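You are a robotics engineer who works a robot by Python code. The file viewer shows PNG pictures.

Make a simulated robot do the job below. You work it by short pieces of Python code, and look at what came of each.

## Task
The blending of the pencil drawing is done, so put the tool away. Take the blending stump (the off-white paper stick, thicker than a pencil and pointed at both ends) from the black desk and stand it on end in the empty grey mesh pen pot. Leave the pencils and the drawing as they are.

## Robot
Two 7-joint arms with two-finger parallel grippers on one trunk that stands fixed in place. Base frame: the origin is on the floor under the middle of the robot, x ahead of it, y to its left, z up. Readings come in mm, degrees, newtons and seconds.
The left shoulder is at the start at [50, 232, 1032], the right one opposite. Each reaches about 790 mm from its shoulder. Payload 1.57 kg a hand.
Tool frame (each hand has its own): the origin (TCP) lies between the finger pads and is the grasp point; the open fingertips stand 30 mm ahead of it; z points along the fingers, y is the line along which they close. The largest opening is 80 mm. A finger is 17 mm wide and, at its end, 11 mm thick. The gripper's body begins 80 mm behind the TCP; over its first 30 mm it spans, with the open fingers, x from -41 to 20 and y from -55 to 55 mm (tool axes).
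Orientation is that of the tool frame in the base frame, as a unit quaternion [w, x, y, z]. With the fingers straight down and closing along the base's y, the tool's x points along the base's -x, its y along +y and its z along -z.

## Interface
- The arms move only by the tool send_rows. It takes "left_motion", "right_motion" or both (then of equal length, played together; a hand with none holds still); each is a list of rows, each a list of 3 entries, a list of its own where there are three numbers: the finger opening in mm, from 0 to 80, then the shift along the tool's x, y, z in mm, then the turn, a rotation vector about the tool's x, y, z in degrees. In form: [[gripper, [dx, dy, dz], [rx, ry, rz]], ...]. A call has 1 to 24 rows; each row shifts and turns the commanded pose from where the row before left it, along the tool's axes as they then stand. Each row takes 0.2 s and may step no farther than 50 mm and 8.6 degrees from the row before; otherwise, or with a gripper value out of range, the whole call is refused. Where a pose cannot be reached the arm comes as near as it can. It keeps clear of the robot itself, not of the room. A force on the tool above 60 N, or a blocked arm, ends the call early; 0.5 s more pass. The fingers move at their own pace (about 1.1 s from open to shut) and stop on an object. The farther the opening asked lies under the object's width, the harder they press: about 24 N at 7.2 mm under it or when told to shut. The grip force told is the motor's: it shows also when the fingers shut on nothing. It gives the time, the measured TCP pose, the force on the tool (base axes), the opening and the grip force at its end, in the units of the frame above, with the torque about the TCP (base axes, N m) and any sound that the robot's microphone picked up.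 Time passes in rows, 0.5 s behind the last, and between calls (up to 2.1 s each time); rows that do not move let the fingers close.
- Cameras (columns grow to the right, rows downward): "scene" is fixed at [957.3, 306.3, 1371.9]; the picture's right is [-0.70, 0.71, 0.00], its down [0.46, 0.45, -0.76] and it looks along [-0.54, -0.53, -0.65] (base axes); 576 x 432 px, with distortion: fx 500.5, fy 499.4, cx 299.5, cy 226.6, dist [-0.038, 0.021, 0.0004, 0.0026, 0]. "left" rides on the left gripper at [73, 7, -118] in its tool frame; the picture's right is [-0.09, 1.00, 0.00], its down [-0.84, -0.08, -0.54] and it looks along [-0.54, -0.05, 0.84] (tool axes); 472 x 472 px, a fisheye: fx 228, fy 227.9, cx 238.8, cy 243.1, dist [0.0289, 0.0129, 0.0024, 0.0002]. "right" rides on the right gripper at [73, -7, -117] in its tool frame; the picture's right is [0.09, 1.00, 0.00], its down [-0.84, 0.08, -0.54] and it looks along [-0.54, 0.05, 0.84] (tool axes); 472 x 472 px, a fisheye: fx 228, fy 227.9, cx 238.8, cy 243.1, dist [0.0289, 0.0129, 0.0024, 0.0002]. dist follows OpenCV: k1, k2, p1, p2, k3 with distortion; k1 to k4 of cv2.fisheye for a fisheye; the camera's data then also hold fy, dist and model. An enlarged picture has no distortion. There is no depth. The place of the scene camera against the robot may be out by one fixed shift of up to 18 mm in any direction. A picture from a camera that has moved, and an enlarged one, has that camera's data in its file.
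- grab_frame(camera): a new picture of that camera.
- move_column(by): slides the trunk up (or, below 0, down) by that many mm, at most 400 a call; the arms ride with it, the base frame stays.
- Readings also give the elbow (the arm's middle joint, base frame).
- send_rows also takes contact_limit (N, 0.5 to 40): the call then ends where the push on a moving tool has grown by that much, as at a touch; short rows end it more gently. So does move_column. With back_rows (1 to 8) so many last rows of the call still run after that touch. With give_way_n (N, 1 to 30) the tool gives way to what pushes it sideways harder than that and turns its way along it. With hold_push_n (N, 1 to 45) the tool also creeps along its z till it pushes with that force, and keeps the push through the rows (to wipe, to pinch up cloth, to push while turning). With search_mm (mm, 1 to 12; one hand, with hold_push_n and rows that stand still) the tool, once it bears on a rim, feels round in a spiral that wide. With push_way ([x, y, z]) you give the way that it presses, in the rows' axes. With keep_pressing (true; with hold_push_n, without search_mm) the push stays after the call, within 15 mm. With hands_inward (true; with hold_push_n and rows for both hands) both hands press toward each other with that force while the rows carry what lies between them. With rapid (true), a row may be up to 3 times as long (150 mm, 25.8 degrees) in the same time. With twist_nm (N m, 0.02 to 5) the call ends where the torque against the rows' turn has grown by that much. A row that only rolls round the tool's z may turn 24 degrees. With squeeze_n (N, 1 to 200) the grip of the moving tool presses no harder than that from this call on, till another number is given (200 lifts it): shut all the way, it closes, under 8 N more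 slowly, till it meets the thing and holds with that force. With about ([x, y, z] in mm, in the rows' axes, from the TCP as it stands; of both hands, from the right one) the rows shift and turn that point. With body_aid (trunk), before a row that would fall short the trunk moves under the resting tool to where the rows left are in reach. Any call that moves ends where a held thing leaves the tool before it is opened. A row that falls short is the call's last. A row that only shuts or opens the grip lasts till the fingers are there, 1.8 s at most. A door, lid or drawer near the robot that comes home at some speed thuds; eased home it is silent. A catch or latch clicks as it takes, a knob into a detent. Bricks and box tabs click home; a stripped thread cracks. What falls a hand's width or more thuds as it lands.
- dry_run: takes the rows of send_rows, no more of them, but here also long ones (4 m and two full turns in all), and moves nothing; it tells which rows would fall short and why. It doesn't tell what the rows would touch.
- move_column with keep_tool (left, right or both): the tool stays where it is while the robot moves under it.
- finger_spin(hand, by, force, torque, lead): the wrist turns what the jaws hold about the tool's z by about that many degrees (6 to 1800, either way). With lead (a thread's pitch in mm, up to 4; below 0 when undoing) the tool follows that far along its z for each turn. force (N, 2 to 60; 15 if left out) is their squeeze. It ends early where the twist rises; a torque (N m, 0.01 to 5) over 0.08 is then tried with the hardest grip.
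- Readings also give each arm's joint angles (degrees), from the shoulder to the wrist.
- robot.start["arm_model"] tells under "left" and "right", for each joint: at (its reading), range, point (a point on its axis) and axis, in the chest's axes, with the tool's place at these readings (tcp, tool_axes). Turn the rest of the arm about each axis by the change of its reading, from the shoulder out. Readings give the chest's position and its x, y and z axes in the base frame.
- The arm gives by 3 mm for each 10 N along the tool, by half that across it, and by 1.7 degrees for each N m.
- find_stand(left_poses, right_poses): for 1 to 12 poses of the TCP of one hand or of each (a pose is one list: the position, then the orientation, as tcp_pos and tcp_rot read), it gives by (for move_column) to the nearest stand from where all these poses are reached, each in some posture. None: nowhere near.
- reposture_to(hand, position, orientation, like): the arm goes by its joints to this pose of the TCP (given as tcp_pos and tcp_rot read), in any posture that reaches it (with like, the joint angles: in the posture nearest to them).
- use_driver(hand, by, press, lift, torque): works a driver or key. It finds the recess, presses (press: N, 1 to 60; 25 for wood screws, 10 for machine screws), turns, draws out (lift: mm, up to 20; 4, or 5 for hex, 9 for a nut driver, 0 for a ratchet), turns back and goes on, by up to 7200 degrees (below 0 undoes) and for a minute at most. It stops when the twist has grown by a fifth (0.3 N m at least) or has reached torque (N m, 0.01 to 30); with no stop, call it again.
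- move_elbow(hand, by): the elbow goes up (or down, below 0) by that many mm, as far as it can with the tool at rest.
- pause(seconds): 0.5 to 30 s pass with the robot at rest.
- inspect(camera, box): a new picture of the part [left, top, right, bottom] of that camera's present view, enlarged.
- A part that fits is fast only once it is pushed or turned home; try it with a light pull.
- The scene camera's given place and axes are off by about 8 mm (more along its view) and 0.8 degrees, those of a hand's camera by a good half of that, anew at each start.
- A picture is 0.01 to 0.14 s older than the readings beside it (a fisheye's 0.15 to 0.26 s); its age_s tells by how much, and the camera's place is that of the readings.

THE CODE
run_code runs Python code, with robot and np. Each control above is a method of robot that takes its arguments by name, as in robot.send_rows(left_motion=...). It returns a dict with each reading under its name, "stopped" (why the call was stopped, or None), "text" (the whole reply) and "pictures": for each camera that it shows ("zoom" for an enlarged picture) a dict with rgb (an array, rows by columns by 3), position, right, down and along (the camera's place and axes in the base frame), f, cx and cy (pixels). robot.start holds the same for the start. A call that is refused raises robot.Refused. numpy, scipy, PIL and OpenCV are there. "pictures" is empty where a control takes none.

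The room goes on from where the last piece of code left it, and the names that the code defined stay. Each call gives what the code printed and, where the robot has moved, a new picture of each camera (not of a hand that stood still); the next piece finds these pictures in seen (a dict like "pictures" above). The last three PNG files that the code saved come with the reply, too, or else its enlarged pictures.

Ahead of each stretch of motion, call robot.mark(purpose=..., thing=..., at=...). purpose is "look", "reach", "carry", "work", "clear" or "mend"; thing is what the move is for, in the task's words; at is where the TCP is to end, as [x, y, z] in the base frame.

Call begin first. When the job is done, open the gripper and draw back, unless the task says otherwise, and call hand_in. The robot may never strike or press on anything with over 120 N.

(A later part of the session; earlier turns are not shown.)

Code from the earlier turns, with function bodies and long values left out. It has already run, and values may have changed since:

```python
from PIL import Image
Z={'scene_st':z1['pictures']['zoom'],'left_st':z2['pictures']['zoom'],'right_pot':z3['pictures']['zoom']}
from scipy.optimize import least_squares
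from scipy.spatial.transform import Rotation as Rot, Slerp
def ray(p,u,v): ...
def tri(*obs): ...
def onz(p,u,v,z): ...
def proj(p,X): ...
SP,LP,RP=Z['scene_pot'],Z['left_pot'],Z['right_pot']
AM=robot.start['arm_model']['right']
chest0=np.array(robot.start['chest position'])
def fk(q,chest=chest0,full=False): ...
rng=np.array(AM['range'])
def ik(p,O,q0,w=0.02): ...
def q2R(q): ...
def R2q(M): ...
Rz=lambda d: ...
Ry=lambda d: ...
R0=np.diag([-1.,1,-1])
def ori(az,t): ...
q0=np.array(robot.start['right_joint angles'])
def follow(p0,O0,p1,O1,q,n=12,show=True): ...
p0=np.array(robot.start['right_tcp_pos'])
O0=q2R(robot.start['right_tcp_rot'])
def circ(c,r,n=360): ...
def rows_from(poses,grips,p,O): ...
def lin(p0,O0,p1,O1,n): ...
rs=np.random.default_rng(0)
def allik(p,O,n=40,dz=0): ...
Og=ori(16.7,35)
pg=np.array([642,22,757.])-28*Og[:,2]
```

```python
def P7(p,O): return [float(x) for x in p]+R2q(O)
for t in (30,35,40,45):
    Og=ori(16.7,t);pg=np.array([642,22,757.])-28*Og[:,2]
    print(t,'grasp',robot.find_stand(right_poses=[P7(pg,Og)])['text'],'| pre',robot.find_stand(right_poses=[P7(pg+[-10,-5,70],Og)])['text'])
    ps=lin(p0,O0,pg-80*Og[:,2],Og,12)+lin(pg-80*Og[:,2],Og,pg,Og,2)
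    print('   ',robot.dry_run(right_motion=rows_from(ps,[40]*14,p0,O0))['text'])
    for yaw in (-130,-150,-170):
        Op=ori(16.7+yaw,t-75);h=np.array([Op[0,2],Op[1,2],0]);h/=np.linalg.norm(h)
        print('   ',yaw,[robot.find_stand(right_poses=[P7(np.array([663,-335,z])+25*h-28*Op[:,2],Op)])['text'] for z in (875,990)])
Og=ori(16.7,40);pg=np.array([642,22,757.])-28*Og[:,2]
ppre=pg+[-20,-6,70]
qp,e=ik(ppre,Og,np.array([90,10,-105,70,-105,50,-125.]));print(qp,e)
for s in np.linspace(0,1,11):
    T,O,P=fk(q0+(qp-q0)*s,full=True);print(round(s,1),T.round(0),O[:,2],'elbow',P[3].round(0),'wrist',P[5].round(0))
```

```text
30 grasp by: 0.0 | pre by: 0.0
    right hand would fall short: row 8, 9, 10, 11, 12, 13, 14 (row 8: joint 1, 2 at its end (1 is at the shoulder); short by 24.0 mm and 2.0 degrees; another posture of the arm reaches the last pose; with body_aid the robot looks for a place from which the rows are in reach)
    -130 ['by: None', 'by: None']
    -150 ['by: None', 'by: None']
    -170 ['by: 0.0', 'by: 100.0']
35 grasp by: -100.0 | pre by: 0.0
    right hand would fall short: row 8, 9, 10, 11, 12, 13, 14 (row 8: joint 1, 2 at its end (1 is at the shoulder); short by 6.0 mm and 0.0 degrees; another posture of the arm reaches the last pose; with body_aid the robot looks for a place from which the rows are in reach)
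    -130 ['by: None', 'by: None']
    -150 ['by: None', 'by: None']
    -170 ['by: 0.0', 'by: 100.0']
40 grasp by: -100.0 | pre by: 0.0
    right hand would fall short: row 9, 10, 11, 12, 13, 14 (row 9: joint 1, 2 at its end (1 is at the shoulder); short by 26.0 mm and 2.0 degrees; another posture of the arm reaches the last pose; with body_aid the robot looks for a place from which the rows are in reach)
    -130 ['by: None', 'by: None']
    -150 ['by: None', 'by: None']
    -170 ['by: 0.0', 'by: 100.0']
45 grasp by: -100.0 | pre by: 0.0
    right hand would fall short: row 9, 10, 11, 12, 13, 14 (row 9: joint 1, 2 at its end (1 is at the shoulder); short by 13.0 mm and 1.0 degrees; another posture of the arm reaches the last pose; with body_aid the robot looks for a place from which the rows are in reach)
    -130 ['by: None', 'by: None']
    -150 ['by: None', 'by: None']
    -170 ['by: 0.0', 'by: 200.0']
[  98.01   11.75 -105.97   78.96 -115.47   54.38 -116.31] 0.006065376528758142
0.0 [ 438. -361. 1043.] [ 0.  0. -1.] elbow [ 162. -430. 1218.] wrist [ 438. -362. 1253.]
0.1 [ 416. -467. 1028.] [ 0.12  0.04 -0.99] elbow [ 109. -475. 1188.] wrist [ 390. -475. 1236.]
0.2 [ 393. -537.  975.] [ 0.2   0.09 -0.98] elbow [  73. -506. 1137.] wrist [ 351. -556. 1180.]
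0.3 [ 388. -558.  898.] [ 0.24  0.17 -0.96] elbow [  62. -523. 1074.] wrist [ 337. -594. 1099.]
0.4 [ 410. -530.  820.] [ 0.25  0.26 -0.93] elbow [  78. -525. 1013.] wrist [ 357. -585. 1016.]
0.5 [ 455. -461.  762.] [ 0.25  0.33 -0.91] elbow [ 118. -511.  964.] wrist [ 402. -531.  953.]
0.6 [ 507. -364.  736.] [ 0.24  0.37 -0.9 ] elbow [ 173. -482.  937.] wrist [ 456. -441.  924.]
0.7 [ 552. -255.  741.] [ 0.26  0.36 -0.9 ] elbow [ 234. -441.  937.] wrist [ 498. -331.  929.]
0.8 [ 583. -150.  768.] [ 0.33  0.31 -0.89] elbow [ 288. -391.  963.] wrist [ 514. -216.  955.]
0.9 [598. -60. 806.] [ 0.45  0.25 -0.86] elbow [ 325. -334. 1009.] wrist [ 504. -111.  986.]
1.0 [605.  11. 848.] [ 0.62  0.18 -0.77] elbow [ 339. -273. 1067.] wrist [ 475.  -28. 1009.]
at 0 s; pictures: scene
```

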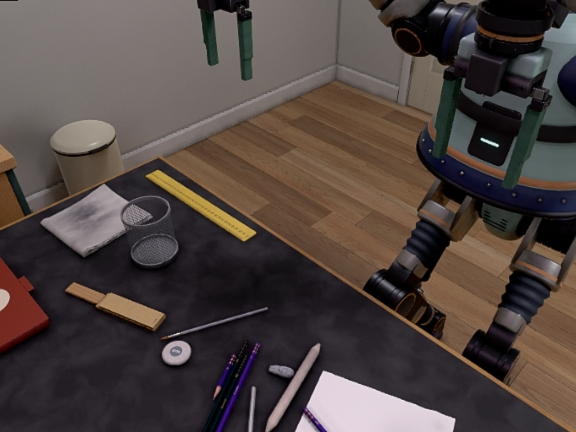

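```python
def pathstats(qa,qb,n=21):
    Ts=[];Os=[];Es=[];Ws=[]
    for s in np.linspace(0,1,n):
        T,O,P=fk(qa+(qb-qa)*s,full=True);Ts.append(T);Os.append(O);Es.append(P[3]);Ws.append(P[5])
    Ts=np.array(Ts);a,b=Ts[0],Ts[-1];d=(b-a)/np.linalg.norm(b-a)
    s=np.clip((Ts-a)@d,0,np.linalg.norm(b-a));dev=np.linalg.norm(Ts-a-s[:,None]*d,axis=1).max()
    tips=Ts+30*np.array(Os)[:,:,2]
    return dict(dev=dev.round(),sink=(min(a[2],b[2])-Ts[:,2].min()).round(),minz=tips[:,2].min().round(),L=np.linalg.norm(np.diff(Ts,axis=0),axis=1).sum().round(),pot=np.linalg.norm(tips-[663,-335,830],axis=1).min().round())
for tgt,t,az in (([600,5,870],30,17),([590,-30,900],30,17),([570,-80,930],30,17),([560,-120,980],30,17),([530,-200,1000],25,12),([500,-260,1030],20,10)):
    O=ori(az,t);sol=allik(np.array(tgt,float),O,36)
    print(tgt,t)
    seenq=[]
    for s in sol:
        q=s[:7]
        if any(np.abs(q-x).max()<12 for x in seenq): continue
        seenq.append(q)
        st=pathstats(q0,q)
        if st['minz']>720 and st['dev']<330: print('   ',s.round(0),{k:float(v) for k,v in st.items()})
```

```text
[600, 5, 870] 30
    [  66.   -1.  -44.   71.   31.  -93.   28.  324. -212.  925.] {'dev': 321.0, 'sink': 49.0, 'minz': 804.0, 'L': 1098.0, 'pot': 72.0}
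    [  84.    9.  -76.   71.   59.  -78.   43.  342. -259. 1004.] {'dev': 290.0, 'sink': 12.0, 'minz': 839.0, 'L': 992.0, 'pot': 87.0}
    [  92.   10.  -90.   71.   71.  -70.   47.  342. -264. 1044.] {'dev': 273.0, 'sink': 1.0, 'minz': 844.0, 'L': 946.0, 'pot': 95.0}
    [ 100.   10. -101.   71. -100.   63. -131.  339. -261. 1077.] {'dev': 275.0, 'sink': 113.0, 'minz': 732.0, 'L': 965.0, 'pot': 170.0}
    [ 117.    1. -132.   71.  -71.   43. -133.  318. -221. 1154.] {'dev': 251.0, 'sink': 99.0, 'minz': 750.0, 'L': 931.0, 'pot': 173.0}
    [ 117.    1. -132.   71.  110.  -43.   47.  317. -220. 1155.] {'dev': 213.0, 'sink': 5.0, 'minz': 841.0, 'L': 840.0, 'pot': 122.0}
    [ 123.   -6. -145.   71.  -51.   34. -140.  301. -188. 1179.] {'dev': 237.0, 'sink': 92.0, 'minz': 761.0, 'L': 940.0, 'pot': 175.0}
[590, -30, 900] 30
    [  55.  -21.   -8.   78.   -7. -106.   -0.  286. -123.  892.] {'dev': 325.0, 'sink': 79.0, 'minz': 804.0, 'L': 1157.0, 'pot': 46.0}
    [  57.  -12.  -19.   78.    7. -106.    9.  301. -163.  893.] {'dev': 317.0, 'sink': 69.0, 'minz': 814.0, 'L': 1124.0, 'pot': 58.0}
    [  62.   -2.  -32.   78.   24. -103.   21.  317. -210.  910.] {'dev': 307.0, 'sink': 52.0, 'minz': 830.0, 'L': 1080.0, 'pot': 49.0}
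    [  72.    9.  -52.   78. -136.   94. -146.  332. -262.  953.] {'dev': 289.0, 'sink': 143.0, 'minz': 729.0, 'L': 976.0, 'pot': 159.0}
    [  82.   15.  -69.   78. -122.   85. -139.  337. -288. 1001.] {'dev': 272.0, 'sink': 127.0, 'minz': 746.0, 'L': 943.0, 'pot': 152.0}
    [  85.   16.  -73.   78.   62.  -82.   43.  337. -293. 1013.] {'dev': 271.0, 'sink': 4.0, 'minz': 873.0, 'L': 938.0, 'pot': 98.0}
    [  98.   17.  -93.   78. -104.   70. -133.  334. -300. 1072.] {'dev': 253.0, 'sink': 110.0, 'minz': 764.0, 'L': 904.0, 'pot': 150.0}
    [ 107.   16. -106.   78.   86.  -62.   49.  327. -294. 1111.] {'dev': 234.0, 'sink': 0.0, 'minz': 874.0, 'L': 835.0, 'pot': 142.0}
    [ 111.   15. -112.   78.  -89.   58. -131.  323. -288. 1127.] {'dev': 240.0, 'sink': 102.0, 'minz': 774.0, 'L': 878.0, 'pot': 154.0}
    [ 129.   -0. -145.   78.  -51.   35. -142.  287. -219. 1206.] {'dev': 213.0, 'sink': 86.0, 'minz': 797.0, 'L': 885.0, 'pot': 164.0}
[570, -80, 930] 30
    [  60.   -1.  -22.   88.   20. -113.   13.  313. -218.  899.] {'dev': 294.0, 'sink': 48.0, 'minz': 863.0, 'L': 1040.0, 'pot': 42.0}
    [  63.    6.  -31.   88. -149.  109. -158.  320. -253.  915.] {'dev': 276.0, 'sink': 150.0, 'minz': 751.0, 'L': 911.0, 'pot': 148.0}
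    [ 107.   27.  -98.   88.  -97.   69. -133.  310. -348. 1106.] {'dev': 218.0, 'sink': 96.0, 'minz': 808.0, 'L': 801.0, 'pot': 145.0}
    [ 115.   25. -111.   88.   91.  -60.   47.  301. -339. 1142.] {'dev': 208.0, 'sink': 0.0, 'minz': 904.0, 'L': 750.0, 'pot': 182.0}
    [ 124.   21. -123.   88.  101.  -51.   46.  289. -322. 1179.] {'dev': 192.0, 'sink': 0.0, 'minz': 904.0, 'L': 731.0, 'pot': 199.0}
    [ 130.   17. -133.   88.  -70.   44. -136.  278. -302. 1204.] {'dev': 197.0, 'sink': 87.0, 'minz': 823.0, 'L': 788.0, 'pot': 158.0}
    [ 136.    9. -145.   88.  -53.   35. -144.  263. -267. 1232.] {'dev': 187.0, 'sink': 81.0, 'minz': 831.0, 'L': 815.0, 'pot': 165.0}
[560, -120, 980] 30
    [  71.   14.  -32.   90.   42. -113.   24.  327. -292.  952.] {'dev': 290.0, 'sink': 28.0, 'minz': 934.0, 'L': 994.0, 'pot': 106.0}
    [  86.   28.  -59.   90.   66.  -96.   37.  317. -357. 1025.] {'dev': 262.0, 'sink': 2.0, 'minz': 954.0, 'L': 887.0, 'pot': 149.0}
    [  90.   30.  -64.   90. -110.   93. -142.  314. -363. 1038.] {'dev': 212.0, 'sink': 117.0, 'minz': 835.0, 'L': 764.0, 'pot': 143.0}
    [ 104.   33.  -85.   90.  -97.   80. -139.  298. -377. 1097.] {'dev': 203.0, 'sink': 108.0, 'minz': 846.0, 'L': 745.0, 'pot': 146.0}
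    [ 113.   33.  -98.   90.  -90.   72. -138.  287. -376. 1131.] {'dev': 198.0, 'sink': 105.0, 'minz': 850.0, 'L': 736.0, 'pot': 149.0}
    [ 136.   23. -133.   90.  116.  -49.   36.  250. -335. 1222.] {'dev': 188.0, 'sink': 0.0, 'minz': 954.0, 'L': 714.0, 'pot': 240.0}
    [ 143.   16. -145.   90.  -49.   41. -152.  234. -302. 1250.] {'dev': 169.0, 'sink': 99.0, 'minz': 863.0, 'L': 763.0, 'pot': 173.0}
[530, -200, 1000] 25
    [  79.   32.  -41.   94.   63. -113.   32.  304. -377.  998.] {'dev': 294.0, 'sink': 10.0, 'minz': 968.0, 'L': 929.0, 'pot': 149.0}
    [  82.   35.  -46.   94. -113.  110. -146.  299. -388. 1011.] {'dev': 204.0, 'sink': 108.0, 'minz': 864.0, 'L': 664.0, 'pot': 171.0}
    [  91.   40.  -60.   94.   76. -101.   37.  286. -407. 1044.] {'dev': 277.0, 'sink': 2.0, 'minz': 973.0, 'L': 865.0, 'pot': 160.0}
    [ 106.   44.  -82.   94.  -93.   89. -141.  266. -422. 1096.] {'dev': 193.0, 'sink': 96.0, 'minz': 877.0, 'L': 643.0, 'pot': 176.0}
    [ 109.   44.  -85.   94.   89.  -87.   39.  262. -422. 1105.] {'dev': 254.0, 'sink': 0.0, 'minz': 973.0, 'L': 793.0, 'pot': 175.0}
    [ -64.  136.   84.   94.   94.  -82.   38.  253. -422. 1129.] {'dev': 254.0, 'sink': 0.0, 'minz': 973.0, 'L': 719.0, 'pot': 229.0}
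    [ 117.   44.  -97.   94.  -85.   81. -142.  251. -422. 1131.] {'dev': 190.0, 'sink': 96.0, 'minz': 878.0, 'L': 640.0, 'pot': 178.0}
    [ 129.   42. -114.   94.  -76.   72. -143.  235. -413. 1171.] {'dev': 186.0, 'sink': 98.0, 'minz': 878.0, 'L': 641.0, 'pot': 180.0}
    [ -49.  139.   63.   94.  -74.   70. -144.  232. -410. 1179.] {'dev': 16.0, 'sink': 0.0, 'minz': 973.0, 'L': 195.0, 'pot': 219.0}
    [ -38.  145.   47.   94.  -63.   60. -148.  215. -388. 1218.] {'dev': 16.0, 'sink': 0.0, 'minz': 973.0, 'L': 194.0, 'pot': 222.0}
    [ 143.   34. -136.   94.  119.  -58.   31.  212. -383. 1225.] {'dev': 194.0, 'sink': 3.0, 'minz': 972.0, 'L': 695.0, 'pot': 227.0}
    [ 147.   30. -143.   94.  -55.   54. -152.  205. -367. 1242.] {'dev': 172.0, 'sink': 103.0, 'minz': 877.0, 'L': 682.0, 'pot': 190.0}
[500, -260, 1030] 20
    [  90.   44.  -51.   93. -101.  113. -148.  271. -426. 1046.] {'dev': 194.0, 'sink': 99.0, 'minz': 903.0, 'L': 579.0, 'pot': 213.0}
    [  90.   44.  -51.   93.   79. -113.   32.  271. -426. 1046.] {'dev': 316.0, 'sink': 8.0, 'minz': 997.0, 'L': 925.0, 'pot': 186.0}
    [ 105.   50.  -73.   93.  -90.  101. -147.  246. -444. 1091.] {'dev': 191.0, 'sink': 96.0, 'minz': 907.0, 'L': 575.0, 'pot': 212.0}
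    [ -64.  129.   92.   93.   97.  -94.   33.  230. -447. 1120.] {'dev': 276.0, 'sink': 0.0, 'minz': 1002.0, 'L': 776.0, 'pot': 231.0}
    [ -54.  130.   78.   93.  103.  -88.   32.  217. -446. 1146.] {'dev': 269.0, 'sink': 0.0, 'minz': 1002.0, 'L': 755.0, 'pot': 231.0}
    [ -36.  135.   52.   93.  -64.   75. -153.  190. -427. 1202.] {'dev': 8.0, 'sink': 0.0, 'minz': 1001.0, 'L': 121.0, 'pot': 242.0}
    [ -34.  137.   48.   93.  119.  -73.   26.  187. -422. 1210.] {'dev': 254.0, 'sink': 0.0, 'minz': 1002.0, 'L': 716.0, 'pot': 231.0}
    [ -25.  145.   32.   93.  131.  -64.   19.  170. -392. 1248.] {'dev': 245.0, 'sink': 0.0, 'minz': 1002.0, 'L': 699.0, 'pot': 231.0}
at 0 s; pictures: none, as the robot has not moved
```

```python
Og=ori(16.7,30);pg=np.array([642,22,757.])-28*Og[:,2]
for tgt in ([570,-80,930],[580,-50,905],[590,-25,890]):
  for qi in ([124,21,-123,88,101,-51,46],[128,12,-135,84,115,-42,42]):
    q,e=ik(np.array(tgt,float),Og,np.array(qi,float));print(tgt,q.round(0),round(e,2),{k:float(v) for k,v in pathstats(q0,q).items()})
qa,e=ik(np.array([570,-80,930.]),Og,np.array([124,21,-123,88,101,-51,46.]))
for s in np.linspace(0,1,11):
    T,O,P=fk(q0+(qa-q0)*s,full=True);print(round(s,1),T.round(0),O[:,2],O[:,0],'elbow',P[3].round(0),'wrist',P[5].round(0))
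print('to grasp');qg=follow(np.array([570,-80,930.]),Og,pg,Og,qa)
for yaw in (110,125,-170):
    Op=ori(16.7+yaw,30-76);h=np.array([Op[0,2],Op[1,2],0]);h/=np.linalg.norm(h)
    pp=np.array([663,-335,875])+25*h-28*Op[:,2]
    print(yaw,np.degrees(Rot.from_matrix(Op@Og.T).magnitude()).round(),[robot.find_stand(right_poses=[P7(pp+[0,0,dz],Op)])['text'] for dz in (0,115)])
    q=follow(pg,Og,pg+[0,0,60],Og,qg,3,False);q=follow(pg+[0,0,60],Og,pp+[0,0,115],Op,q);q=follow(pp+[0,0,115],Op,pp,Op,q,3)
```

```text
[570, -80, 930] [ 124.   21. -123.   88.  101.  -51.   47.] 0.0 {'dev': 192.0, 'sink': 0.0, 'minz': 904.0, 'L': 731.0, 'pot': 199.0}
[570, -80, 930] [ 132.   15. -136.   88.  114.  -42.   43.] 0.0 {'dev': 174.0, 'sink': 1.0, 'minz': 904.0, 'L': 734.0, 'pot': 213.0}
[580, -50, 905] [ 120.   15. -124.   83.  100.  -49.   49.] 0.0 {'dev': 197.0, 'sink': 0.0, 'minz': 879.0, 'L': 762.0, 'pot': 175.0}
[580, -50, 905] [ 127.    9. -136.   83.  113.  -40.   45.] 0.0 {'dev': 177.0, 'sink': 2.0, 'minz': 879.0, 'L': 764.0, 'pot': 187.0}
[590, -25, 890] [ 117.   10. -123.   78.  100.  -49.   50.] 0.0 {'dev': 208.0, 'sink': 0.0, 'minz': 864.0, 'L': 800.0, 'pot': 152.0}
[590, -25, 890] [ 124.    4. -136.   78.  114.  -40.   46.] 0.0 {'dev': 189.0, 'sink': 4.0, 'minz': 862.0, 'L': 797.0, 'pot': 161.0}
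0.0 [ 438. -361. 1043.] [ 0.  0. -1.] [-1. -0. -0.] elbow [ 162. -430. 1218.] wrist [ 438. -362. 1253.]
0.1 [ 443. -390. 1061.] [ 0.28  0.39 -0.88] [-0.82  0.57 -0.01] elbow [ 103. -472. 1194.] wrist [ 384. -471. 1245.]
0.2 [ 460. -419. 1084.] [ 0.57  0.62 -0.54] [-0.46  0.78  0.42] elbow [  63. -503. 1146.] wrist [ 340. -550. 1197.]
0.3 [ 487. -452. 1100.] [ 0.76  0.64 -0.12] [-0.19  0.39  0.9 ] elbow [  51. -521. 1087.] wrist [ 327. -585. 1125.]
0.4 [ 529. -471. 1092.] [0.85 0.5  0.18] [-0.   -0.34  0.94] elbow [  70. -526. 1032.] wrist [ 351. -575. 1055.]
0.5 [ 588. -448. 1066.] [0.9  0.35 0.27] [ 0.21 -0.87  0.45] elbow [ 114. -517.  993.] wrist [ 399. -522. 1010.]
0.6 [ 646. -367. 1035.] [0.93 0.34 0.17] [ 0.37 -0.9  -0.23] elbow [ 172. -495.  982.] wrist [ 452. -438.  999.]
0.7 [ 676. -246. 1009.] [ 0.9   0.44 -0.05] [ 0.28 -0.64 -0.72] elbow [ 230. -463. 1000.] wrist [ 487. -339. 1018.]
0.8 [ 661. -131.  981.] [ 0.78  0.53 -0.34] [-0.08 -0.44 -0.89] elbow [ 275. -421. 1045.] wrist [ 498. -242. 1051.]
0.9 [617. -68. 948.] [ 0.62  0.45 -0.65] [-0.51 -0.39 -0.76] elbow [ 296. -373. 1109.] wrist [ 488. -163. 1084.]
1.0 [570. -80. 930.] [ 0.48  0.14 -0.87] [-0.83 -0.25 -0.5 ] elbow [ 289. -321. 1179.] wrist [ 469. -110. 1112.]
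to grasp
   3 [ 119.   15. -124.   83.   99.  -48.   49.] 0.0 [ 308. -294. 1160.]
   6 [ 113.   10. -125.   76.   97.  -46.   50.] 0.0 [ 324. -265. 1135.]
   9 [ 107.    4. -126.   67.   97.  -44.   49.] 0.0 [ 335. -235. 1104.]
   12 [  99.   -3. -126.   56.   97.  -43.   46.] 0.0 [ 341. -202. 1066.]
110 126.0 ['by: 0.0', 'by: 100.0']
   3 [ 107.    3. -119.   49.  107.  -68.   -1.] 0.0 [ 334. -231. 1110.]
   6 [ 109.    4. -121.   39.  104.  -80.  -39.] 0.0 [ 331. -235. 1120.]
   9 [ 113.    8. -127.   40.   97.  -83.  -71.] 0.0 [ 323. -258. 1138.]
   12 [ 120.   17. -133.   51.   87.  -76.  -98.] 0.0 [ 304. -305. 1162.]
   3 [ 111.   19. -137.   58.   81.  -68.  -85.] 0.0 [ 319. -313. 1121.]
125 137.0 ['by: 0.0', 'by: 100.0']
   3 [ 108.    5. -119.   53.  105.  -65.   -2.] 0.0 [ 332. -239. 1115.]
   6 [ 112.    9. -122.   50.  102.  -74.  -40.] 0.0 [ 325. -259. 1133.]
   9 [ 118.   16. -127.   55.   94.  -74.  -73.] 0.0 [ 310. -295. 1155.]
   12 [ 124.   26. -132.   63.   84.  -66. -106.] 0.0 [ 282. -346. 1173.]
   3 [ 115.   27. -137.   69.   75.  -58.  -91.] 0.0 [ 300. -351. 1133.]
-170 172.0 ['by: 0.0', 'by: 100.0']
   3 [ 110.   16. -120.   66.  110.  -47.   70.] 0.0 [ 324. -294. 1120.]
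   6 [ 113.   29. -120.   68.  119.  -46.   96.] 0.0 [ 297. -361. 1128.]
   9 [ 118.   39. -123.   66.  128.  -46.  123.] 0.0 [ 267. -403. 1133.]
   12 [ 122.   43. -127.   58.  135.  -48.  154.] 0.0 [ 248. -420. 1142.]
   3 [ 111.   46. -128.   64.  134.  -34.  151.] 0.0 [ 254. -433. 1097.]
at 0 s; pictures: scene
```

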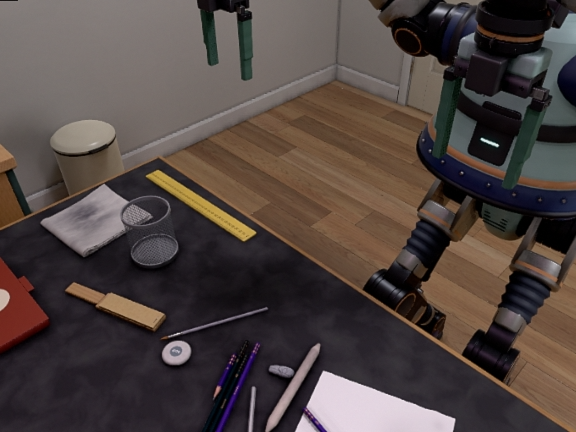

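```python
tgt=np.array([580,-50,905.])
qa,e=ik(tgt,Og,np.array([124,12,-130,83,107,-44,47.]));print(qa,pathstats(q0,qa))
robot.mark(purpose='reach',thing='blending stump',at=[float(x) for x in tgt])
r=robot.reposture_to(hand='right',position=[float(x) for x in tgt],orientation=R2q(Og),like=[float(x) for x in qa])
print(r['text'])
```

```text
[ 124.17   12.01 -130.59   83.42  106.77  -44.33   47.55] {'dev': np.float64(185.0), 'sink': np.float64(0.0), 'minz': np.float64(879.0), 'L': np.float64(760.0), 'pot': np.float64(181.0)}
t: 5.3
left_tcp_pos: [454.2, 106.3, 1068.1]
left_tcp_rot: [0.0, -0.001, 1.0, 0.0]
left_wrist_force: [0.7, -0.7, -0.2]
left_wrist_torque: [0.01, 0.01, 0.01]
left_width: 80.0
left_grip_force: 0.1
left_joint angles: [115.1, 20.4, -79.9, 72.9, -71.4, 114.1, -121.3]
left_elbow: [305.6, 315.6, 1154.1]
right_tcp_pos: [580.5, -50.8, 905.5]
right_tcp_rot: [0.256, -0.139, 0.956, 0.039]
right_wrist_force: [0.5, -0.9, 0.1]
right_wrist_torque: [-0.02, -0.02, -0.01]
right_width: 80.0
right_grip_force: 0.1
right_joint angles: [121.4, 14.2, -125.9, 83.6, 101.8, -47.7, 49.2]
right_elbow: [306.1, -288.3, 1171.1]
trunk travel left (down, up): [-200.0, 243.0]
chest position: [-0.6, 0.6, 1032.0]
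chest axes: [[1.0, 0.0, -0.0001], [0.0, 1.0, 0.0001], [0.0001, -0.0001, 1.0]]
at 5 s; pictures: scene, right
```

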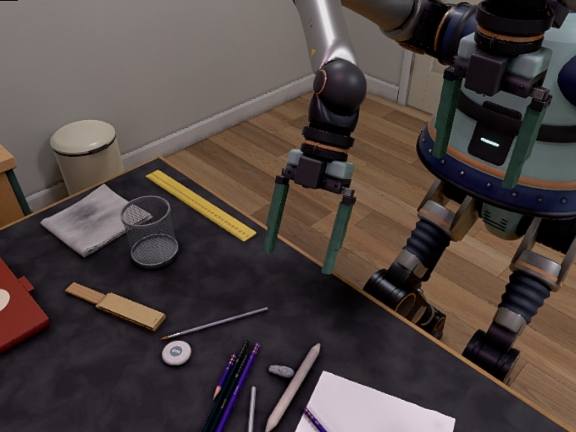

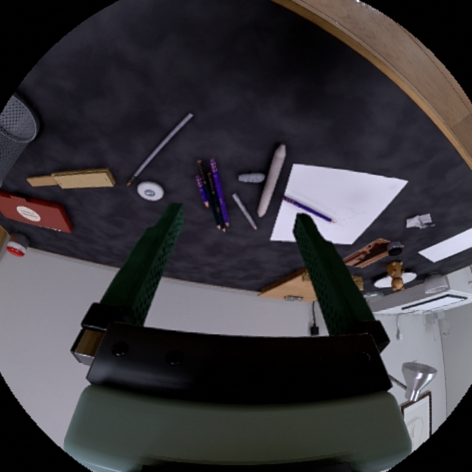

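```python
r1=r
a=robot.inspect(camera='right',box=[220,130,340,250]);Z['r1_st']=a['pictures']['zoom']
b=robot.inspect(camera='scene',box=[245,170,375,290]);Z['s1_f']=b['pictures']['zoom']
c=robot.inspect(camera='right',box=[150,180,330,260]);Z['r1_f']=c['pictures']['zoom']
for k in ('r1_st','s1_f','r1_f'): print(k,{kk:(vv if kk!='rgb' else vv.shape) for kk,vv in Z[k].items()})
```

```text
r1_st {'position': array([465.6, -90.6, 970.1]), 'right': array([-0.36,  0.93, -0.04]), 'down': array([0.41, 0.2 , 0.89]), 'along': array([ 0.84,  0.3 , -0.46]), 'f': 778.7, 'cx': 70.7, 'cy': 446.7, 'age_s': 0.225, 'rgb': (472, 472, 3)}
s1_f {'position': array([ 957.3,  306.3, 1371.9]), 'right': array([-0.7 ,  0.71,  0.  ]), 'down': array([ 0.46,  0.45, -0.76]), 'along': array([-0.54, -0.53, -0.65]), 'f': 1808.6, 'cx': 250.1, 'cy': 205.2, 'age_s': 0.073, 'rgb': (435, 576, 3)}
r1_f {'position': array([465.6, -90.6, 970.1]), 'right': array([-0.36,  0.93, -0.04]), 'down': array([0.41, 0.2 , 0.89]), 'along': array([ 0.84,  0.3 , -0.46]), 'f': 555.6, 'cx': 232.3, 'cy': 296.9, 'age_s': 0.225, 'rgb': (472, 472, 3)}
at 5 s; pictures: 058_zoom.png, 059_zoom.png, 060_zoom.png
```

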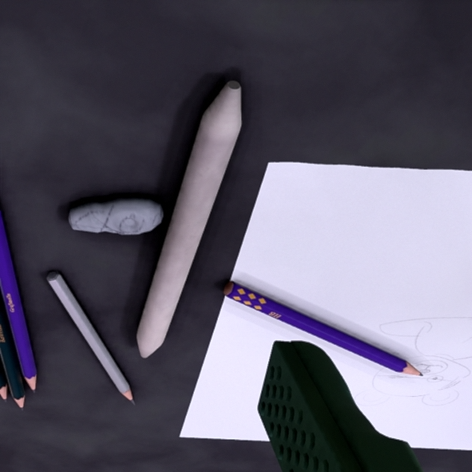

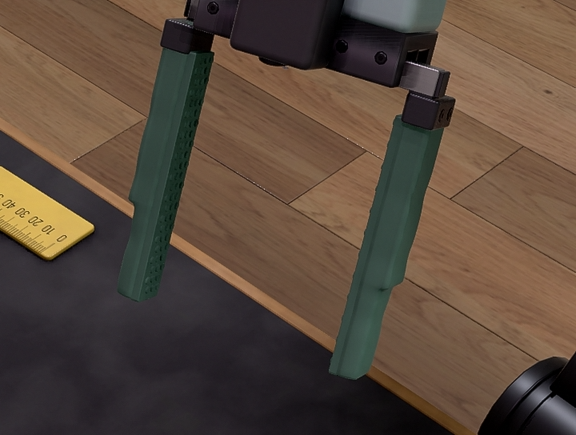

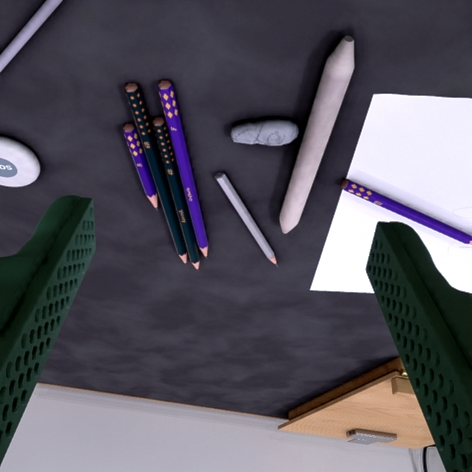

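```python
from PIL import ImageDraw
def crop(p,box,s=4):
    im=Image.fromarray(p['rgb']).crop(box);return im.resize((im.width*s,im.height*s),Image.BICUBIC)
def gam(im,g=0.6): return Image.fromarray((255*(np.asarray(im)/255.)**g).astype(np.uint8))
camof={'scene_st':0,'scene_pot':0,'s1_f':0,'left_st':1,'left_pot':1,'right_pot':2,'right_st':2,'r1_st':2,'r1_f':2}
obs={'A':{'scene_st':(414,129),'left_st':(163,110),'right_st':(219,110),'r1_st':(234,85)},
'B':{'scene_st':(245,414),'left_st':(289,341),'right_st':(180,278),'r1_st':(144,356)},
'paper':{'scene_st':(427,215),'left_st':(238,146),'right_st':(239,141),'r1_st':(269,162)},
'paper2':{'left_st':(412,426),'right_st':(207,344),'r1_st':(180,436)},
'pencil_end':{'scene_st':(366,338),'left_st':(298,251),'right_st':(227,217),'r1_st':(228,288)},
'grey_end':{'scene_st':(205,268),'left_st':(170,297),'right_st':(116,237),'r1_st':(52,275)},
'greytip':{'left_st':(333,399),'right_st':(172,319),'r1_st':(134,403)},
'eraser':{'scene_st':(293,216),'left_st':(172,228),'right_st':(157,191),'r1_st':(116,216)},
'btip':{'scene_st':(75,310),'left_st':(142,371),'r1_f':(157,210)},
'rim':{'scene_pot':(247,136),'left_pot':(204,259),'right_pot':(225,327)},
}
def tool(r,v): return np.array(r['right_tcp_pos'])+q2R(r['right_tcp_rot'])@np.array(v,float)
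known=[('r1_f',tool(r1,[8.5,-40,30]),(92,198),4),('r1_f',tool(r1,[-8.5,-40,30]),(96,243),4),('r1_f',tool(r1,[8.5,40,30]),(378,222),4),('r1_f',tool(r1,[-8.5,40,30]),(366,268),4),
('s1_f',tool(r1,[-8.5,-40,30]),(140,302),4),('s1_f',tool(r1,[8.5,-40,30]),(157,290),4),('s1_f',tool(r1,[-8.5,40,30]),(329,374),4)]
for k,X,uv,s in known: print(k,uv,proj(Z[k],X))
def corr(p,x):
    M=np.c_[p['right'],p['down'],p['along']];M2=M@Rot.from_rotvec(np.radians(x[3:6])).as_matrix()
    q=dict(p);q['position']=np.array(p['position'])+M@x[:3];q['right'],q['down'],q['along']=M2.T;return q
def BA(obs,known,verbose=True):
    names=list(obs);X0=np.array([tri(*[(Z[k],*uv) for k,uv in obs[n].items()])[0] for n in names])
    sig=np.array([[6,6,9,.55,.55,.55],[3,3,4,.35,.35,.35],[3,3,4,.35,.35,.35]])
    def f(x):
        C=x[:18].reshape(3,6);X=x[18:].reshape(-1,3);res=[(C/sig).ravel()]
        cz={k:corr(Z[k],C[camof[k]]) for k in camof}
        for n,Xi in zip(names,X):
            for k,uv in obs[n].items(): res.append((proj(cz[k],Xi)-uv)/(4 if n in('rim','eraser') else 1.5))
        for k,Xk,uv,s in known: res.append((proj(cz[k],Xk)-uv)/s)
        if 'paper2' in names: res.append([(X[names.index('paper'),2]-X[names.index('paper2'),2])/0.3])
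        return np.concatenate(res)
    s=least_squares(f,np.r_[np.zeros(18),X0.ravel()]);cov=np.linalg.inv(s.jac.T@s.jac);sd=np.sqrt(np.diag(cov))
    C=s.x[:18].reshape(3,6);X=dict(zip(names,s.x[18:].reshape(-1,3)))
    if verbose:
        print('cost',s.cost,len(s.fun));print(C)
        for i,n in enumerate(names): print(n,X[n],sd[18+3*i:21+3*i])
    return C,X
C,X=BA(obs,known)
for k,Xk,uv,s in known: print(k,uv,proj(corr(Z[k],C[camof[k]]),Xk))
d=X['B']-X['A'];print(np.linalg.norm(d),np.degrees(np.arctan2(d[1],d[0])))
im=Image.new('RGB',(1100,600));im.paste(gam(crop(Z['r1_f'],(30,180,130,280),5)),(0,0));im.paste(gam(crop(Z['r1_f'],(340,205,440,305),5)),(520,0));im.save('f.png')
```

```text
r1_f (92, 198) [ 88.66 195.38]
r1_f (96, 243) [ 91.43 248.73]
r1_f (378, 222) [368.43 219.34]
r1_f (366, 268) [355.95 270.17]
s1_f (140, 302) [155.89 296.46]
s1_f (157, 290) [175.06 289.64]
s1_f (329, 374) [339.48 363.93]
cost 42.288360128948966 105
[[-1.16 -1.42 20.05 -0.03  0.51  1.32]
 [-0.93 -0.51  7.03  0.42 -0.73  0.58]
 [ 0.02 -0.26  5.03 -0.08 -0.53  0.53]]
A [608.21   6.75 756.42] [1.04 0.79 1.21]
B [755.47  47.03 756.34] [1.55 0.91 1.35]
paper [635.12  37.7  749.66] [1.12 0.87 1.25]
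paper2 [833.7  108.51 749.67] [2.29 1.27 1.28]
pencil_end [698.15  58.8  752.82] [1.35 0.91 1.27]
grey_end [721.08 -13.17 752.79] [1.36 0.81 1.31]
greytip [804.71  64.92 752.38] [2.25 1.17 1.79]
eraser [677.21  -2.92 753.6 ] [1.66 1.22 1.86]
btip [771.46 -38.82 752.71] [1.59 0.93 1.54]
rim [ 655.85 -337.46  846.71] [1.66 1.5  2.03]
r1_f (92, 198) [ 88.32 193.74]
r1_f (96, 243) [ 91.96 248.75]
r1_f (378, 222) [377.54 215.42]
r1_f (366, 268) [364.84 268.16]
s1_f (140, 302) [142.23 304.35]
s1_f (157, 290) [161.79 296.73]
s1_f (329, 374) [332.96 369.63]
152.67420423811754 15.300630753363507
at 5 s; pictures: f.png
```

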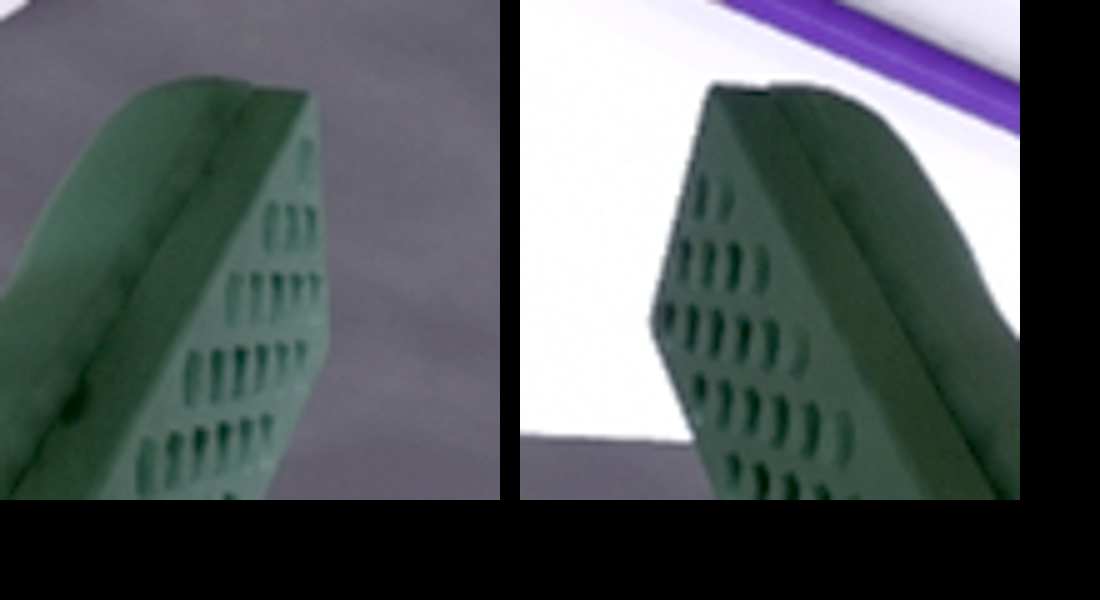

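```python
known[:4]=[('r1_f',tool(r1,[7.8,-40,30]),(91.8,198.2),3),('r1_f',tool(r1,[-7.8,-40,30]),(95.6,249),3),('r1_f',tool(r1,[7.8,40,30]),(378.4,222.4),3),('r1_f',tool(r1,[-7.8,40,30]),(366.2,269),3)]
C,X=BA(obs,known)
ax=X['B']-X['A'];ax[2]=0;ax/=np.linalg.norm(ax);az=np.degrees(np.arctan2(ax[1],ax[0]))
Og=ori(az,30)
tipc=X['A']+33*ax;tipc[2]=X['paper'][2]+1.5+4.25
pg=tipc-30*Og[:,2];ppre=pg+[0,0,32]-8*ax
print('az',az,'grasp',pg,'pre',ppre)
def cur(r): return np.array(r['right_tcp_pos']),q2R(r['right_tcp_rot'])
def ease(s): return s*s*(3-2*s)
def bez(P,s):
    P=[np.array(p,float) for p in P]
    while len(P)>1: P=[a*(1-s)+b*s for a,b in zip(P[:-1],P[1:])]
    return P[0]
p,O=cur(r1);n=7;sl=Slerp([0,1],Rot.from_matrix([O,Og]))
ss=[ease(i/n) for i in range(1,n+1)]
ps=[(bez([p,ppre+[0,0,45]-10*ax,ppre],s),sl(s).as_matrix()) for s in ss]
rows=rows_from(ps,[80-50*min(1,(i+1)/5) for i in range(n)],p,O)
dr=robot.dry_run(right_motion=rows);print(dr['text'])
if 'fall short' not in dr['text'] or 'no row' in dr['text'].lower():
    robot.mark(purpose='reach',thing='blending stump',at=[float(x) for x in pg])
    r2=robot.send_rows(right_motion=rows);print(r2['text'])
```

```text
cost 40.825122438237585 105
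[[-1.2  -1.4  20.48 -0.03  0.51  1.36]
 [-1.09 -0.67  7.22  0.45 -0.76  0.61]
 [-0.19 -0.85  5.02 -0.07 -0.56  0.57]]
A [608.01   6.37 755.93] [1.   0.74 1.18]
B [755.31  46.58 755.81] [1.54 0.85 1.32]
paper [634.95  37.32 749.15] [1.1  0.82 1.21]
paper2 [833.56 108.   749.15] [2.28 1.22 1.25]
pencil_end [697.99  58.39 752.3 ] [1.33 0.87 1.24]
grey_end [720.87 -13.62 752.27] [1.35 0.74 1.28]
greytip [804.59  64.45 751.81] [2.24 1.11 1.76]
eraser [677.    -3.34 753.09] [1.64 1.17 1.84]
btip [771.25 -39.31 752.17] [1.58 0.85 1.51]
rim [ 655.43 -337.95  846.28] [1.64 1.45 2.01]
az 15.266400700803237 grasp [625.37  11.11 780.88] pre [617.65   9.01 812.88]
every row is in reach
t: 7.1
left_tcp_pos: [454.1, 106.4, 1068.1]
left_tcp_rot: [0.0, -0.001, 1.0, 0.0]
left_wrist_force: [0.0, 0.2, 0.3]
left_wrist_torque: [0.01, 0.0, -0.01]
left_width: 80.0
left_grip_force: 0.0
left_joint angles: [115.1, 20.4, -79.8, 72.9, -71.4, 114.1, -121.3]
left_elbow: [305.6, 315.6, 1154.1]
right_tcp_pos: [617.6, 10.0, 810.3]
right_tcp_rot: [0.257, -0.132, 0.957, 0.032]
right_wrist_force: [-0.2, 0.3, 0.7]
right_wrist_torque: [0.0, -0.05, -0.01]
right_width: 30.0
right_grip_force: 0.0
right_joint angles: [104.2, 0.5, -124.8, 63.5, 95.2, -45.6, 50.9]
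right_elbow: [337.9, -219.8, 1093.4]
right joints allow a turn about the tool's z of: [130.0, -220.0]
trunk travel left (down, up): [-200.0, 243.0]
chest position: [-0.7, 0.6, 1031.7]
chest axes: [[1.0, 0.0, 0.0], [0.0, 1.0, 0.0], [0.0, 0.0, 1.0]]
at 7 s; pictures: scene, right
```

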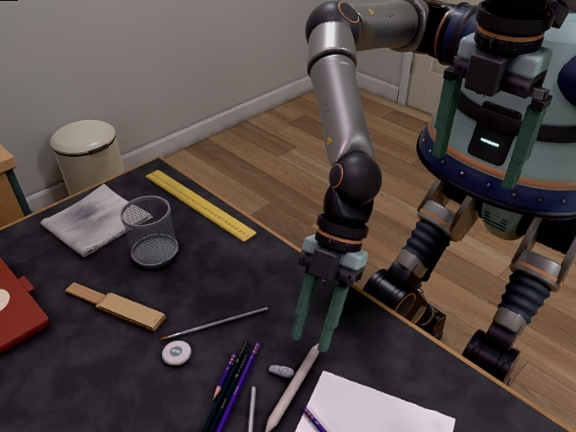

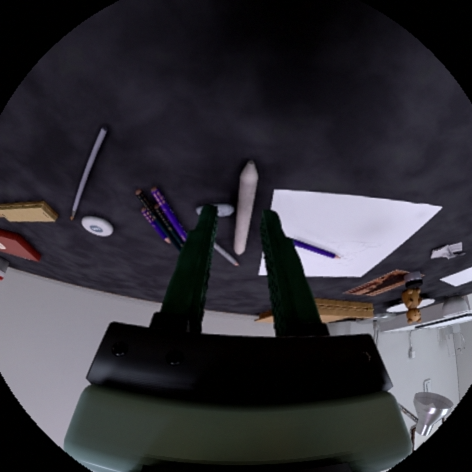

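```python
a=robot.inspect(camera='right',box=[180,150,310,280]);Z['r2_st']=a['pictures']['zoom'];r2b=a
b=robot.inspect(camera='scene',box=[260,300,370,400]);Z['s2_f']=b['pictures']['zoom']
camof['r2_st']=2;camof['s2_f']=0
print(a['text']);print([k for k in a])
for k in ('r2_st','s2_f'):
    print(k,{kk:(vv if kk!='rgb' else vv.shape) for kk,vv in Z[k].items()})
    cz=corr(Z[k],C[camof[k]])
    print({n:proj(cz,X[n]).round(1).tolist() for n in X})
    print([proj(cz,tool(r2,v)).round(1).tolist() for v in ([7.8,-15,30],[-7.8,-15,30],[7.8,15,30],[-7.8,15,30])])
gam(crop(Z['r2_st'],(0,0,472,472),2),0.7).save('a.png');gam(crop(Z['s2_f'],(0,0,576,435),2),0.7).save('b.png')
```

```text
3.35 times; it has an f, cx and cy of its own
['stopped', 'text', '3.35 times; it has an f, cx and cy of its own', 'pictures']
r2_st {'position': array([500.2, -29.1, 874.1]), 'right': array([-0.35,  0.94, -0.05]), 'down': array([0.41, 0.2 , 0.89]), 'along': array([ 0.84,  0.29, -0.46]), 'f': 764.2, 'cx': 212.2, 'cy': 341.2, 'age_s': 0.231, 'rgb': (472, 472, 3)}
{'A': [228.7, 74.5], 'B': [190.3, 386.0], 'paper': [310.4, 170.8], 'paper2': [261.1, 454.9], 'pencil_end': [282.5, 316.1], 'grey_end': [44.0, 301.8], 'greytip': [194.7, 426.2], 'eraser': [105.7, 237.8], 'btip': [-47.5, 350.8], 'rim': [-4661.9, 67.6]}
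[[145.6, 226.6], [143.2, 293.8], [292.8, 237.7], [282.8, 303.8]]
s2_f {'position': array([ 957.3,  306.3, 1371.9]), 'right': array([-0.7 ,  0.71,  0.  ]), 'down': array([ 0.46,  0.45, -0.76]), 'along': array([-0.54, -0.53, -0.65]), 'f': 2155.7, 'cx': 221.7, 'cy': -317.0, 'age_s': 0.046, 'rgb': (435, 576, 3)}
{'A': [307.5, 189.7], 'B': [76.0, 575.9], 'paper': [323.8, 306.0], 'paper2': [23.9, 959.2], 'pencil_end': [239.7, 473.5], 'grey_end': [22.9, 379.1], 'greytip': [-7.3, 752.3], 'eraser': [143.8, 308.0], 'btip': [-153.6, 436.0], 'rim': [-446.0, -382.6]}
[[244.7, 169.2], [225.5, 185.1], [327.5, 204.2], [309.8, 221.1]]
at 7 s; pictures: a.png, b.png
```

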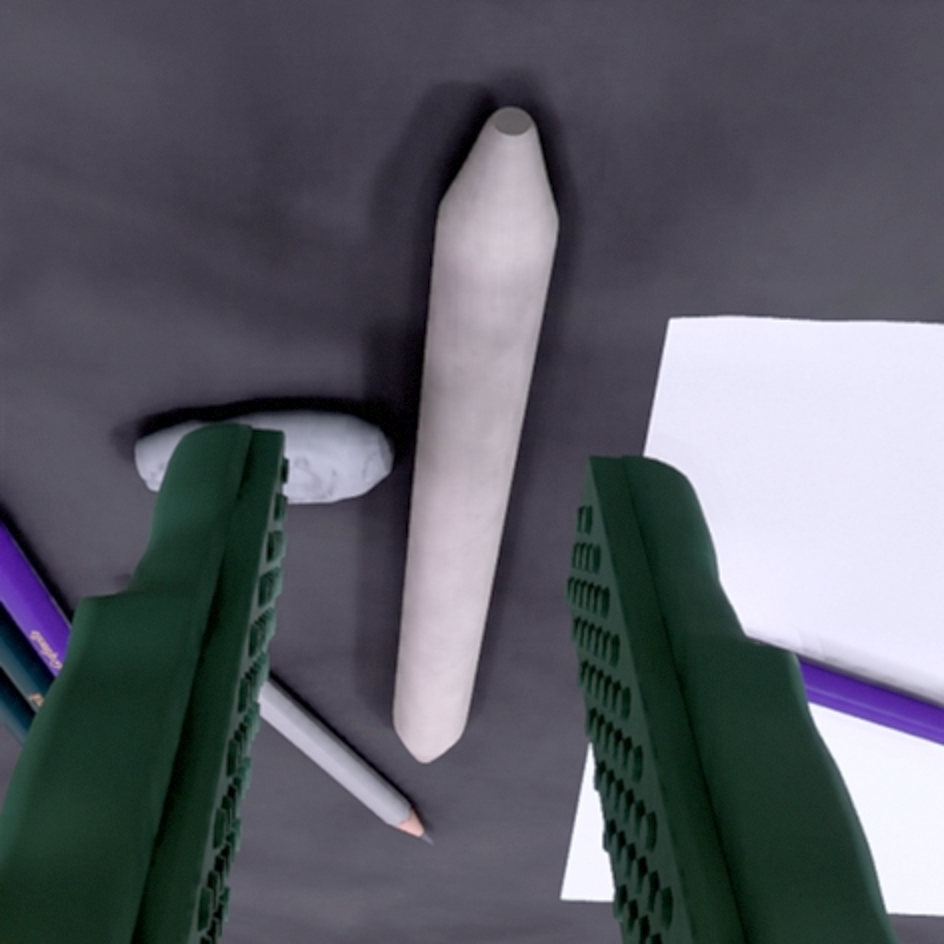

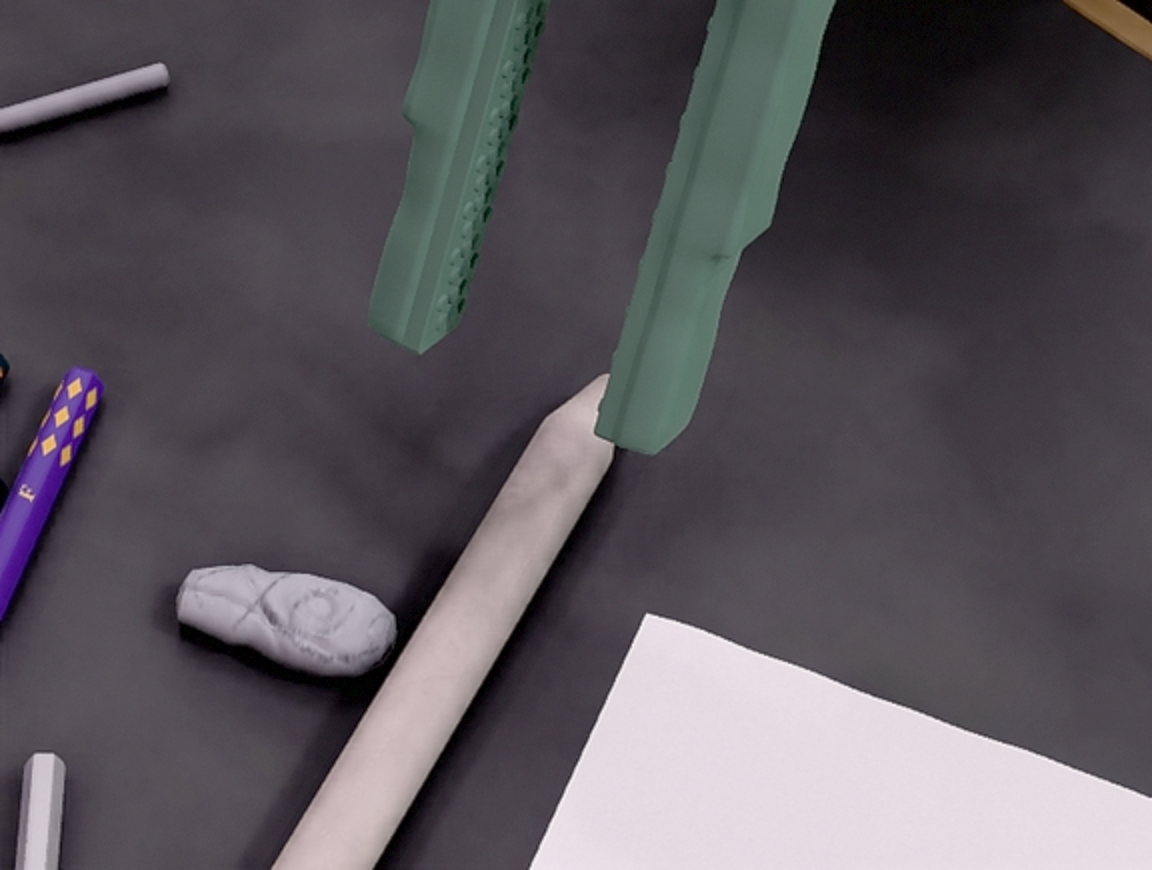

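```python
def camM(p): return np.c_[p['right'],p['down'],p['along']]
def mount(r,p):
    T,O=cur(r);return O.T@(np.array(p['position'])-T),O.T@camM(p)
m0=mount(robot.start,robot.start['pictures']['right']);print(m0)
print(open('now.json').read()[:1500])
def tcp_from_cam(p):
    O=camM(p)@np.linalg.inv(m0[1]);U,_,V=np.linalg.svd(O);O=U@V;return np.array(p['position'])-O@m0[0],O
for k,rr in (('r1_st',r1),('r2_st',r2)):
    T,O=tcp_from_cam(Z[k]);print(k,T,rr['right_tcp_pos'],np.degrees(Rot.from_matrix(O@cur(rr)[1].T).as_rotvec()))
T1,O1=tcp_from_cam(Z['r1_st']);T2,O2=tcp_from_cam(Z['r2_st'])
t1=lambda v:T1+O1@np.array(v,float);t2=lambda v:T2+O2@np.array(v,float)
known=[('r1_f',t1([7.8,-40,30]),(91.8,198.2),4),('r1_f',t1([-7.8,-40,30]),(95.6,249),4),('r1_f',t1([7.8,40,30]),(378.4,222.4),4),('r1_f',t1([-7.8,40,30]),(366.2,269),4),
('s1_f',t1([-7.8,-40,30]),(140,302),3),('s1_f',t1([7.8,-40,30]),(157,290),3),('s1_f',t1([-7.8,40,30]),(329,374),3),
('r2_st',t2([7.8,-15,30]),(141.5,216),4),('r2_st',t2([7.8,15,30]),(295,228.5),4),
('s2_f',t2([-7.8,-15,30]),(210,177),3),('s2_f',t2([7.8,-15,30]),(230,162),3),('s2_f',t2([-7.8,15,30]),(297,216),3)]
obs['A']['r2_st']=(256,61);obs['B']['r2_st']=(213,377);obs['paper']['r2_st']=(334.5,159);obs['paper2']['r2_st']=(280.5,449.5);obs['greytip']['r2_st']=(216,421);obs['eraser']['r2_st']=(132,228)
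obs['paper']['s2_f']=(323.5,307)
C,X=BA(obs,known)
for k,Xk,uv,s in known: print(k,uv,proj(corr(Z[k],C[camof[k]]),Xk))
for n in obs: print(n,{k:(proj(corr(Z[k],C[camof[k]]),X[n])-uv).round(1).tolist() for k,uv in obs[n].items()})
```

```text
(array([  74.92,   -8.18, -116.63]), array([[ 0.09, -0.84, -0.54],
       [ 1.  ,  0.08,  0.05],
       [-0.  , -0.54,  0.84]]))
{"scene": "pics/063_scene", "right": "pics/063_right", "left": "pics/063_left"}
r1_st [581.45 -47.95 906.52] [580.5, -50.8, 905.5] [-0.14 -0.01 -0.22]
r2_st [616.68  11.32 810.22] [617.6, 10.0, 810.3] [-0.15  0.1  -0.02]
cost 196.41737552173473 129
[[-3.29 -6.92  7.38 -0.53  0.86  0.36]
 [ 3.04 -0.84  7.22  0.87 -0.45  0.39]
 [-0.85  5.48  5.07  1.4   0.11  1.36]]
A [606.37  13.02 753.88] [0.61 0.45 0.73]
B [754.76  54.67 750.17] [0.89 0.58 0.75]
paper [633.34  44.74 745.98] [0.57 0.47 0.62]
paper2 [829.71 115.73 745.52] [1.53 0.88 0.67]
pencil_end [697.04  65.33 748.69] [0.77 0.6  0.82]
grey_end [720.7   -7.71 747.25] [0.79 0.6  0.86]
greytip [805.77  73.93 744.45] [1.66 0.84 1.13]
eraser [676.08   3.95 749.06] [1.31 0.86 1.34]
btip [772.17 -33.77 745.34] [0.95 0.76 1.1 ]
rim [ 657.37 -335.61  839.56] [1.47 1.38 1.86]
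r1_f (91.8, 198.2) [ 92.9  199.19]
r1_f (95.6, 249) [ 95.92 249.79]
r1_f (378.4, 222.4) [378.01 217.29]
r1_f (366.2, 269) [366.97 265.69]
s1_f (140, 302) [140.62 301.03]
s1_f (157, 290) [158.3  294.16]
s1_f (329, 374) [327.19 369.73]
r2_st (141.5, 216) [145.3  214.75]
r2_st (295, 228.5) [292.32 224.08]
s2_f (210, 177) [214.55 173.39]
s2_f (230, 162) [233.37 157.88]
s2_f (297, 216) [296.55 210.17]
A {'scene_st': [0.4, -0.0], 'left_st': [1.2, 2.1], 'right_st': [-1.5, -1.1], 'r1_st': [4.7, -0.2], 'r2_st': [-2.8, -0.1]}
B {'scene_st': [1.0, 1.0], 'left_st': [1.7, -1.0], 'right_st': [-1.9, -2.4], 'r1_st': [8.0, 0.6], 'r2_st': [-7.9, 1.7]}
paper {'scene_st': [-0.6, 1.0], 'left_st': [2.7, 1.0], 'right_st': [-1.9, -2.1], 'r1_st': [4.9, -1.4], 'r2_st': [-3.8, -1.0], 's2_f': [-0.1, 1.1]}
paper2 {'left_st': [-2.1, -1.9], 'right_st': [0.7, -2.2], 'r1_st': [9.5, 4.1], 'r2_st': [-7.5, 4.5]}
pencil_end {'scene_st': [-3.0, -0.5], 'left_st': [-0.3, 0.9], 'right_st': [-1.4, -1.1], 'r1_st': [4.2, 0.0]}
grey_end {'scene_st': [-0.8, 0.1], 'left_st': [-2.5, -0.1], 'right_st': [-2.9, -2.0], 'r1_st': [3.9, 2.1]}
greytip {'left_st': [1.9, -0.9], 'right_st': [-2.3, -0.8], 'r1_st': [9.0, 2.0], 'r2_st': [-7.5, -0.2]}
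eraser {'scene_st': [2.3, 1.4], 'left_st': [1.4, 1.0], 'right_st': [-1.8, -2.0], 'r1_st': [6.4, 1.0], 'r2_st': [-6.1, 0.2]}
btip {'scene_st': [-0.5, 0.8], 'left_st': [-2.7, -1.2], 'r1_f': [2.5, 1.6]}
rim {'scene_pot': [5.0, 4.4], 'left_pot': [-3.0, 1.0], 'right_pot': [-2.8, 3.4]}
at 7 s; pictures: none, as the robot has not moved
```

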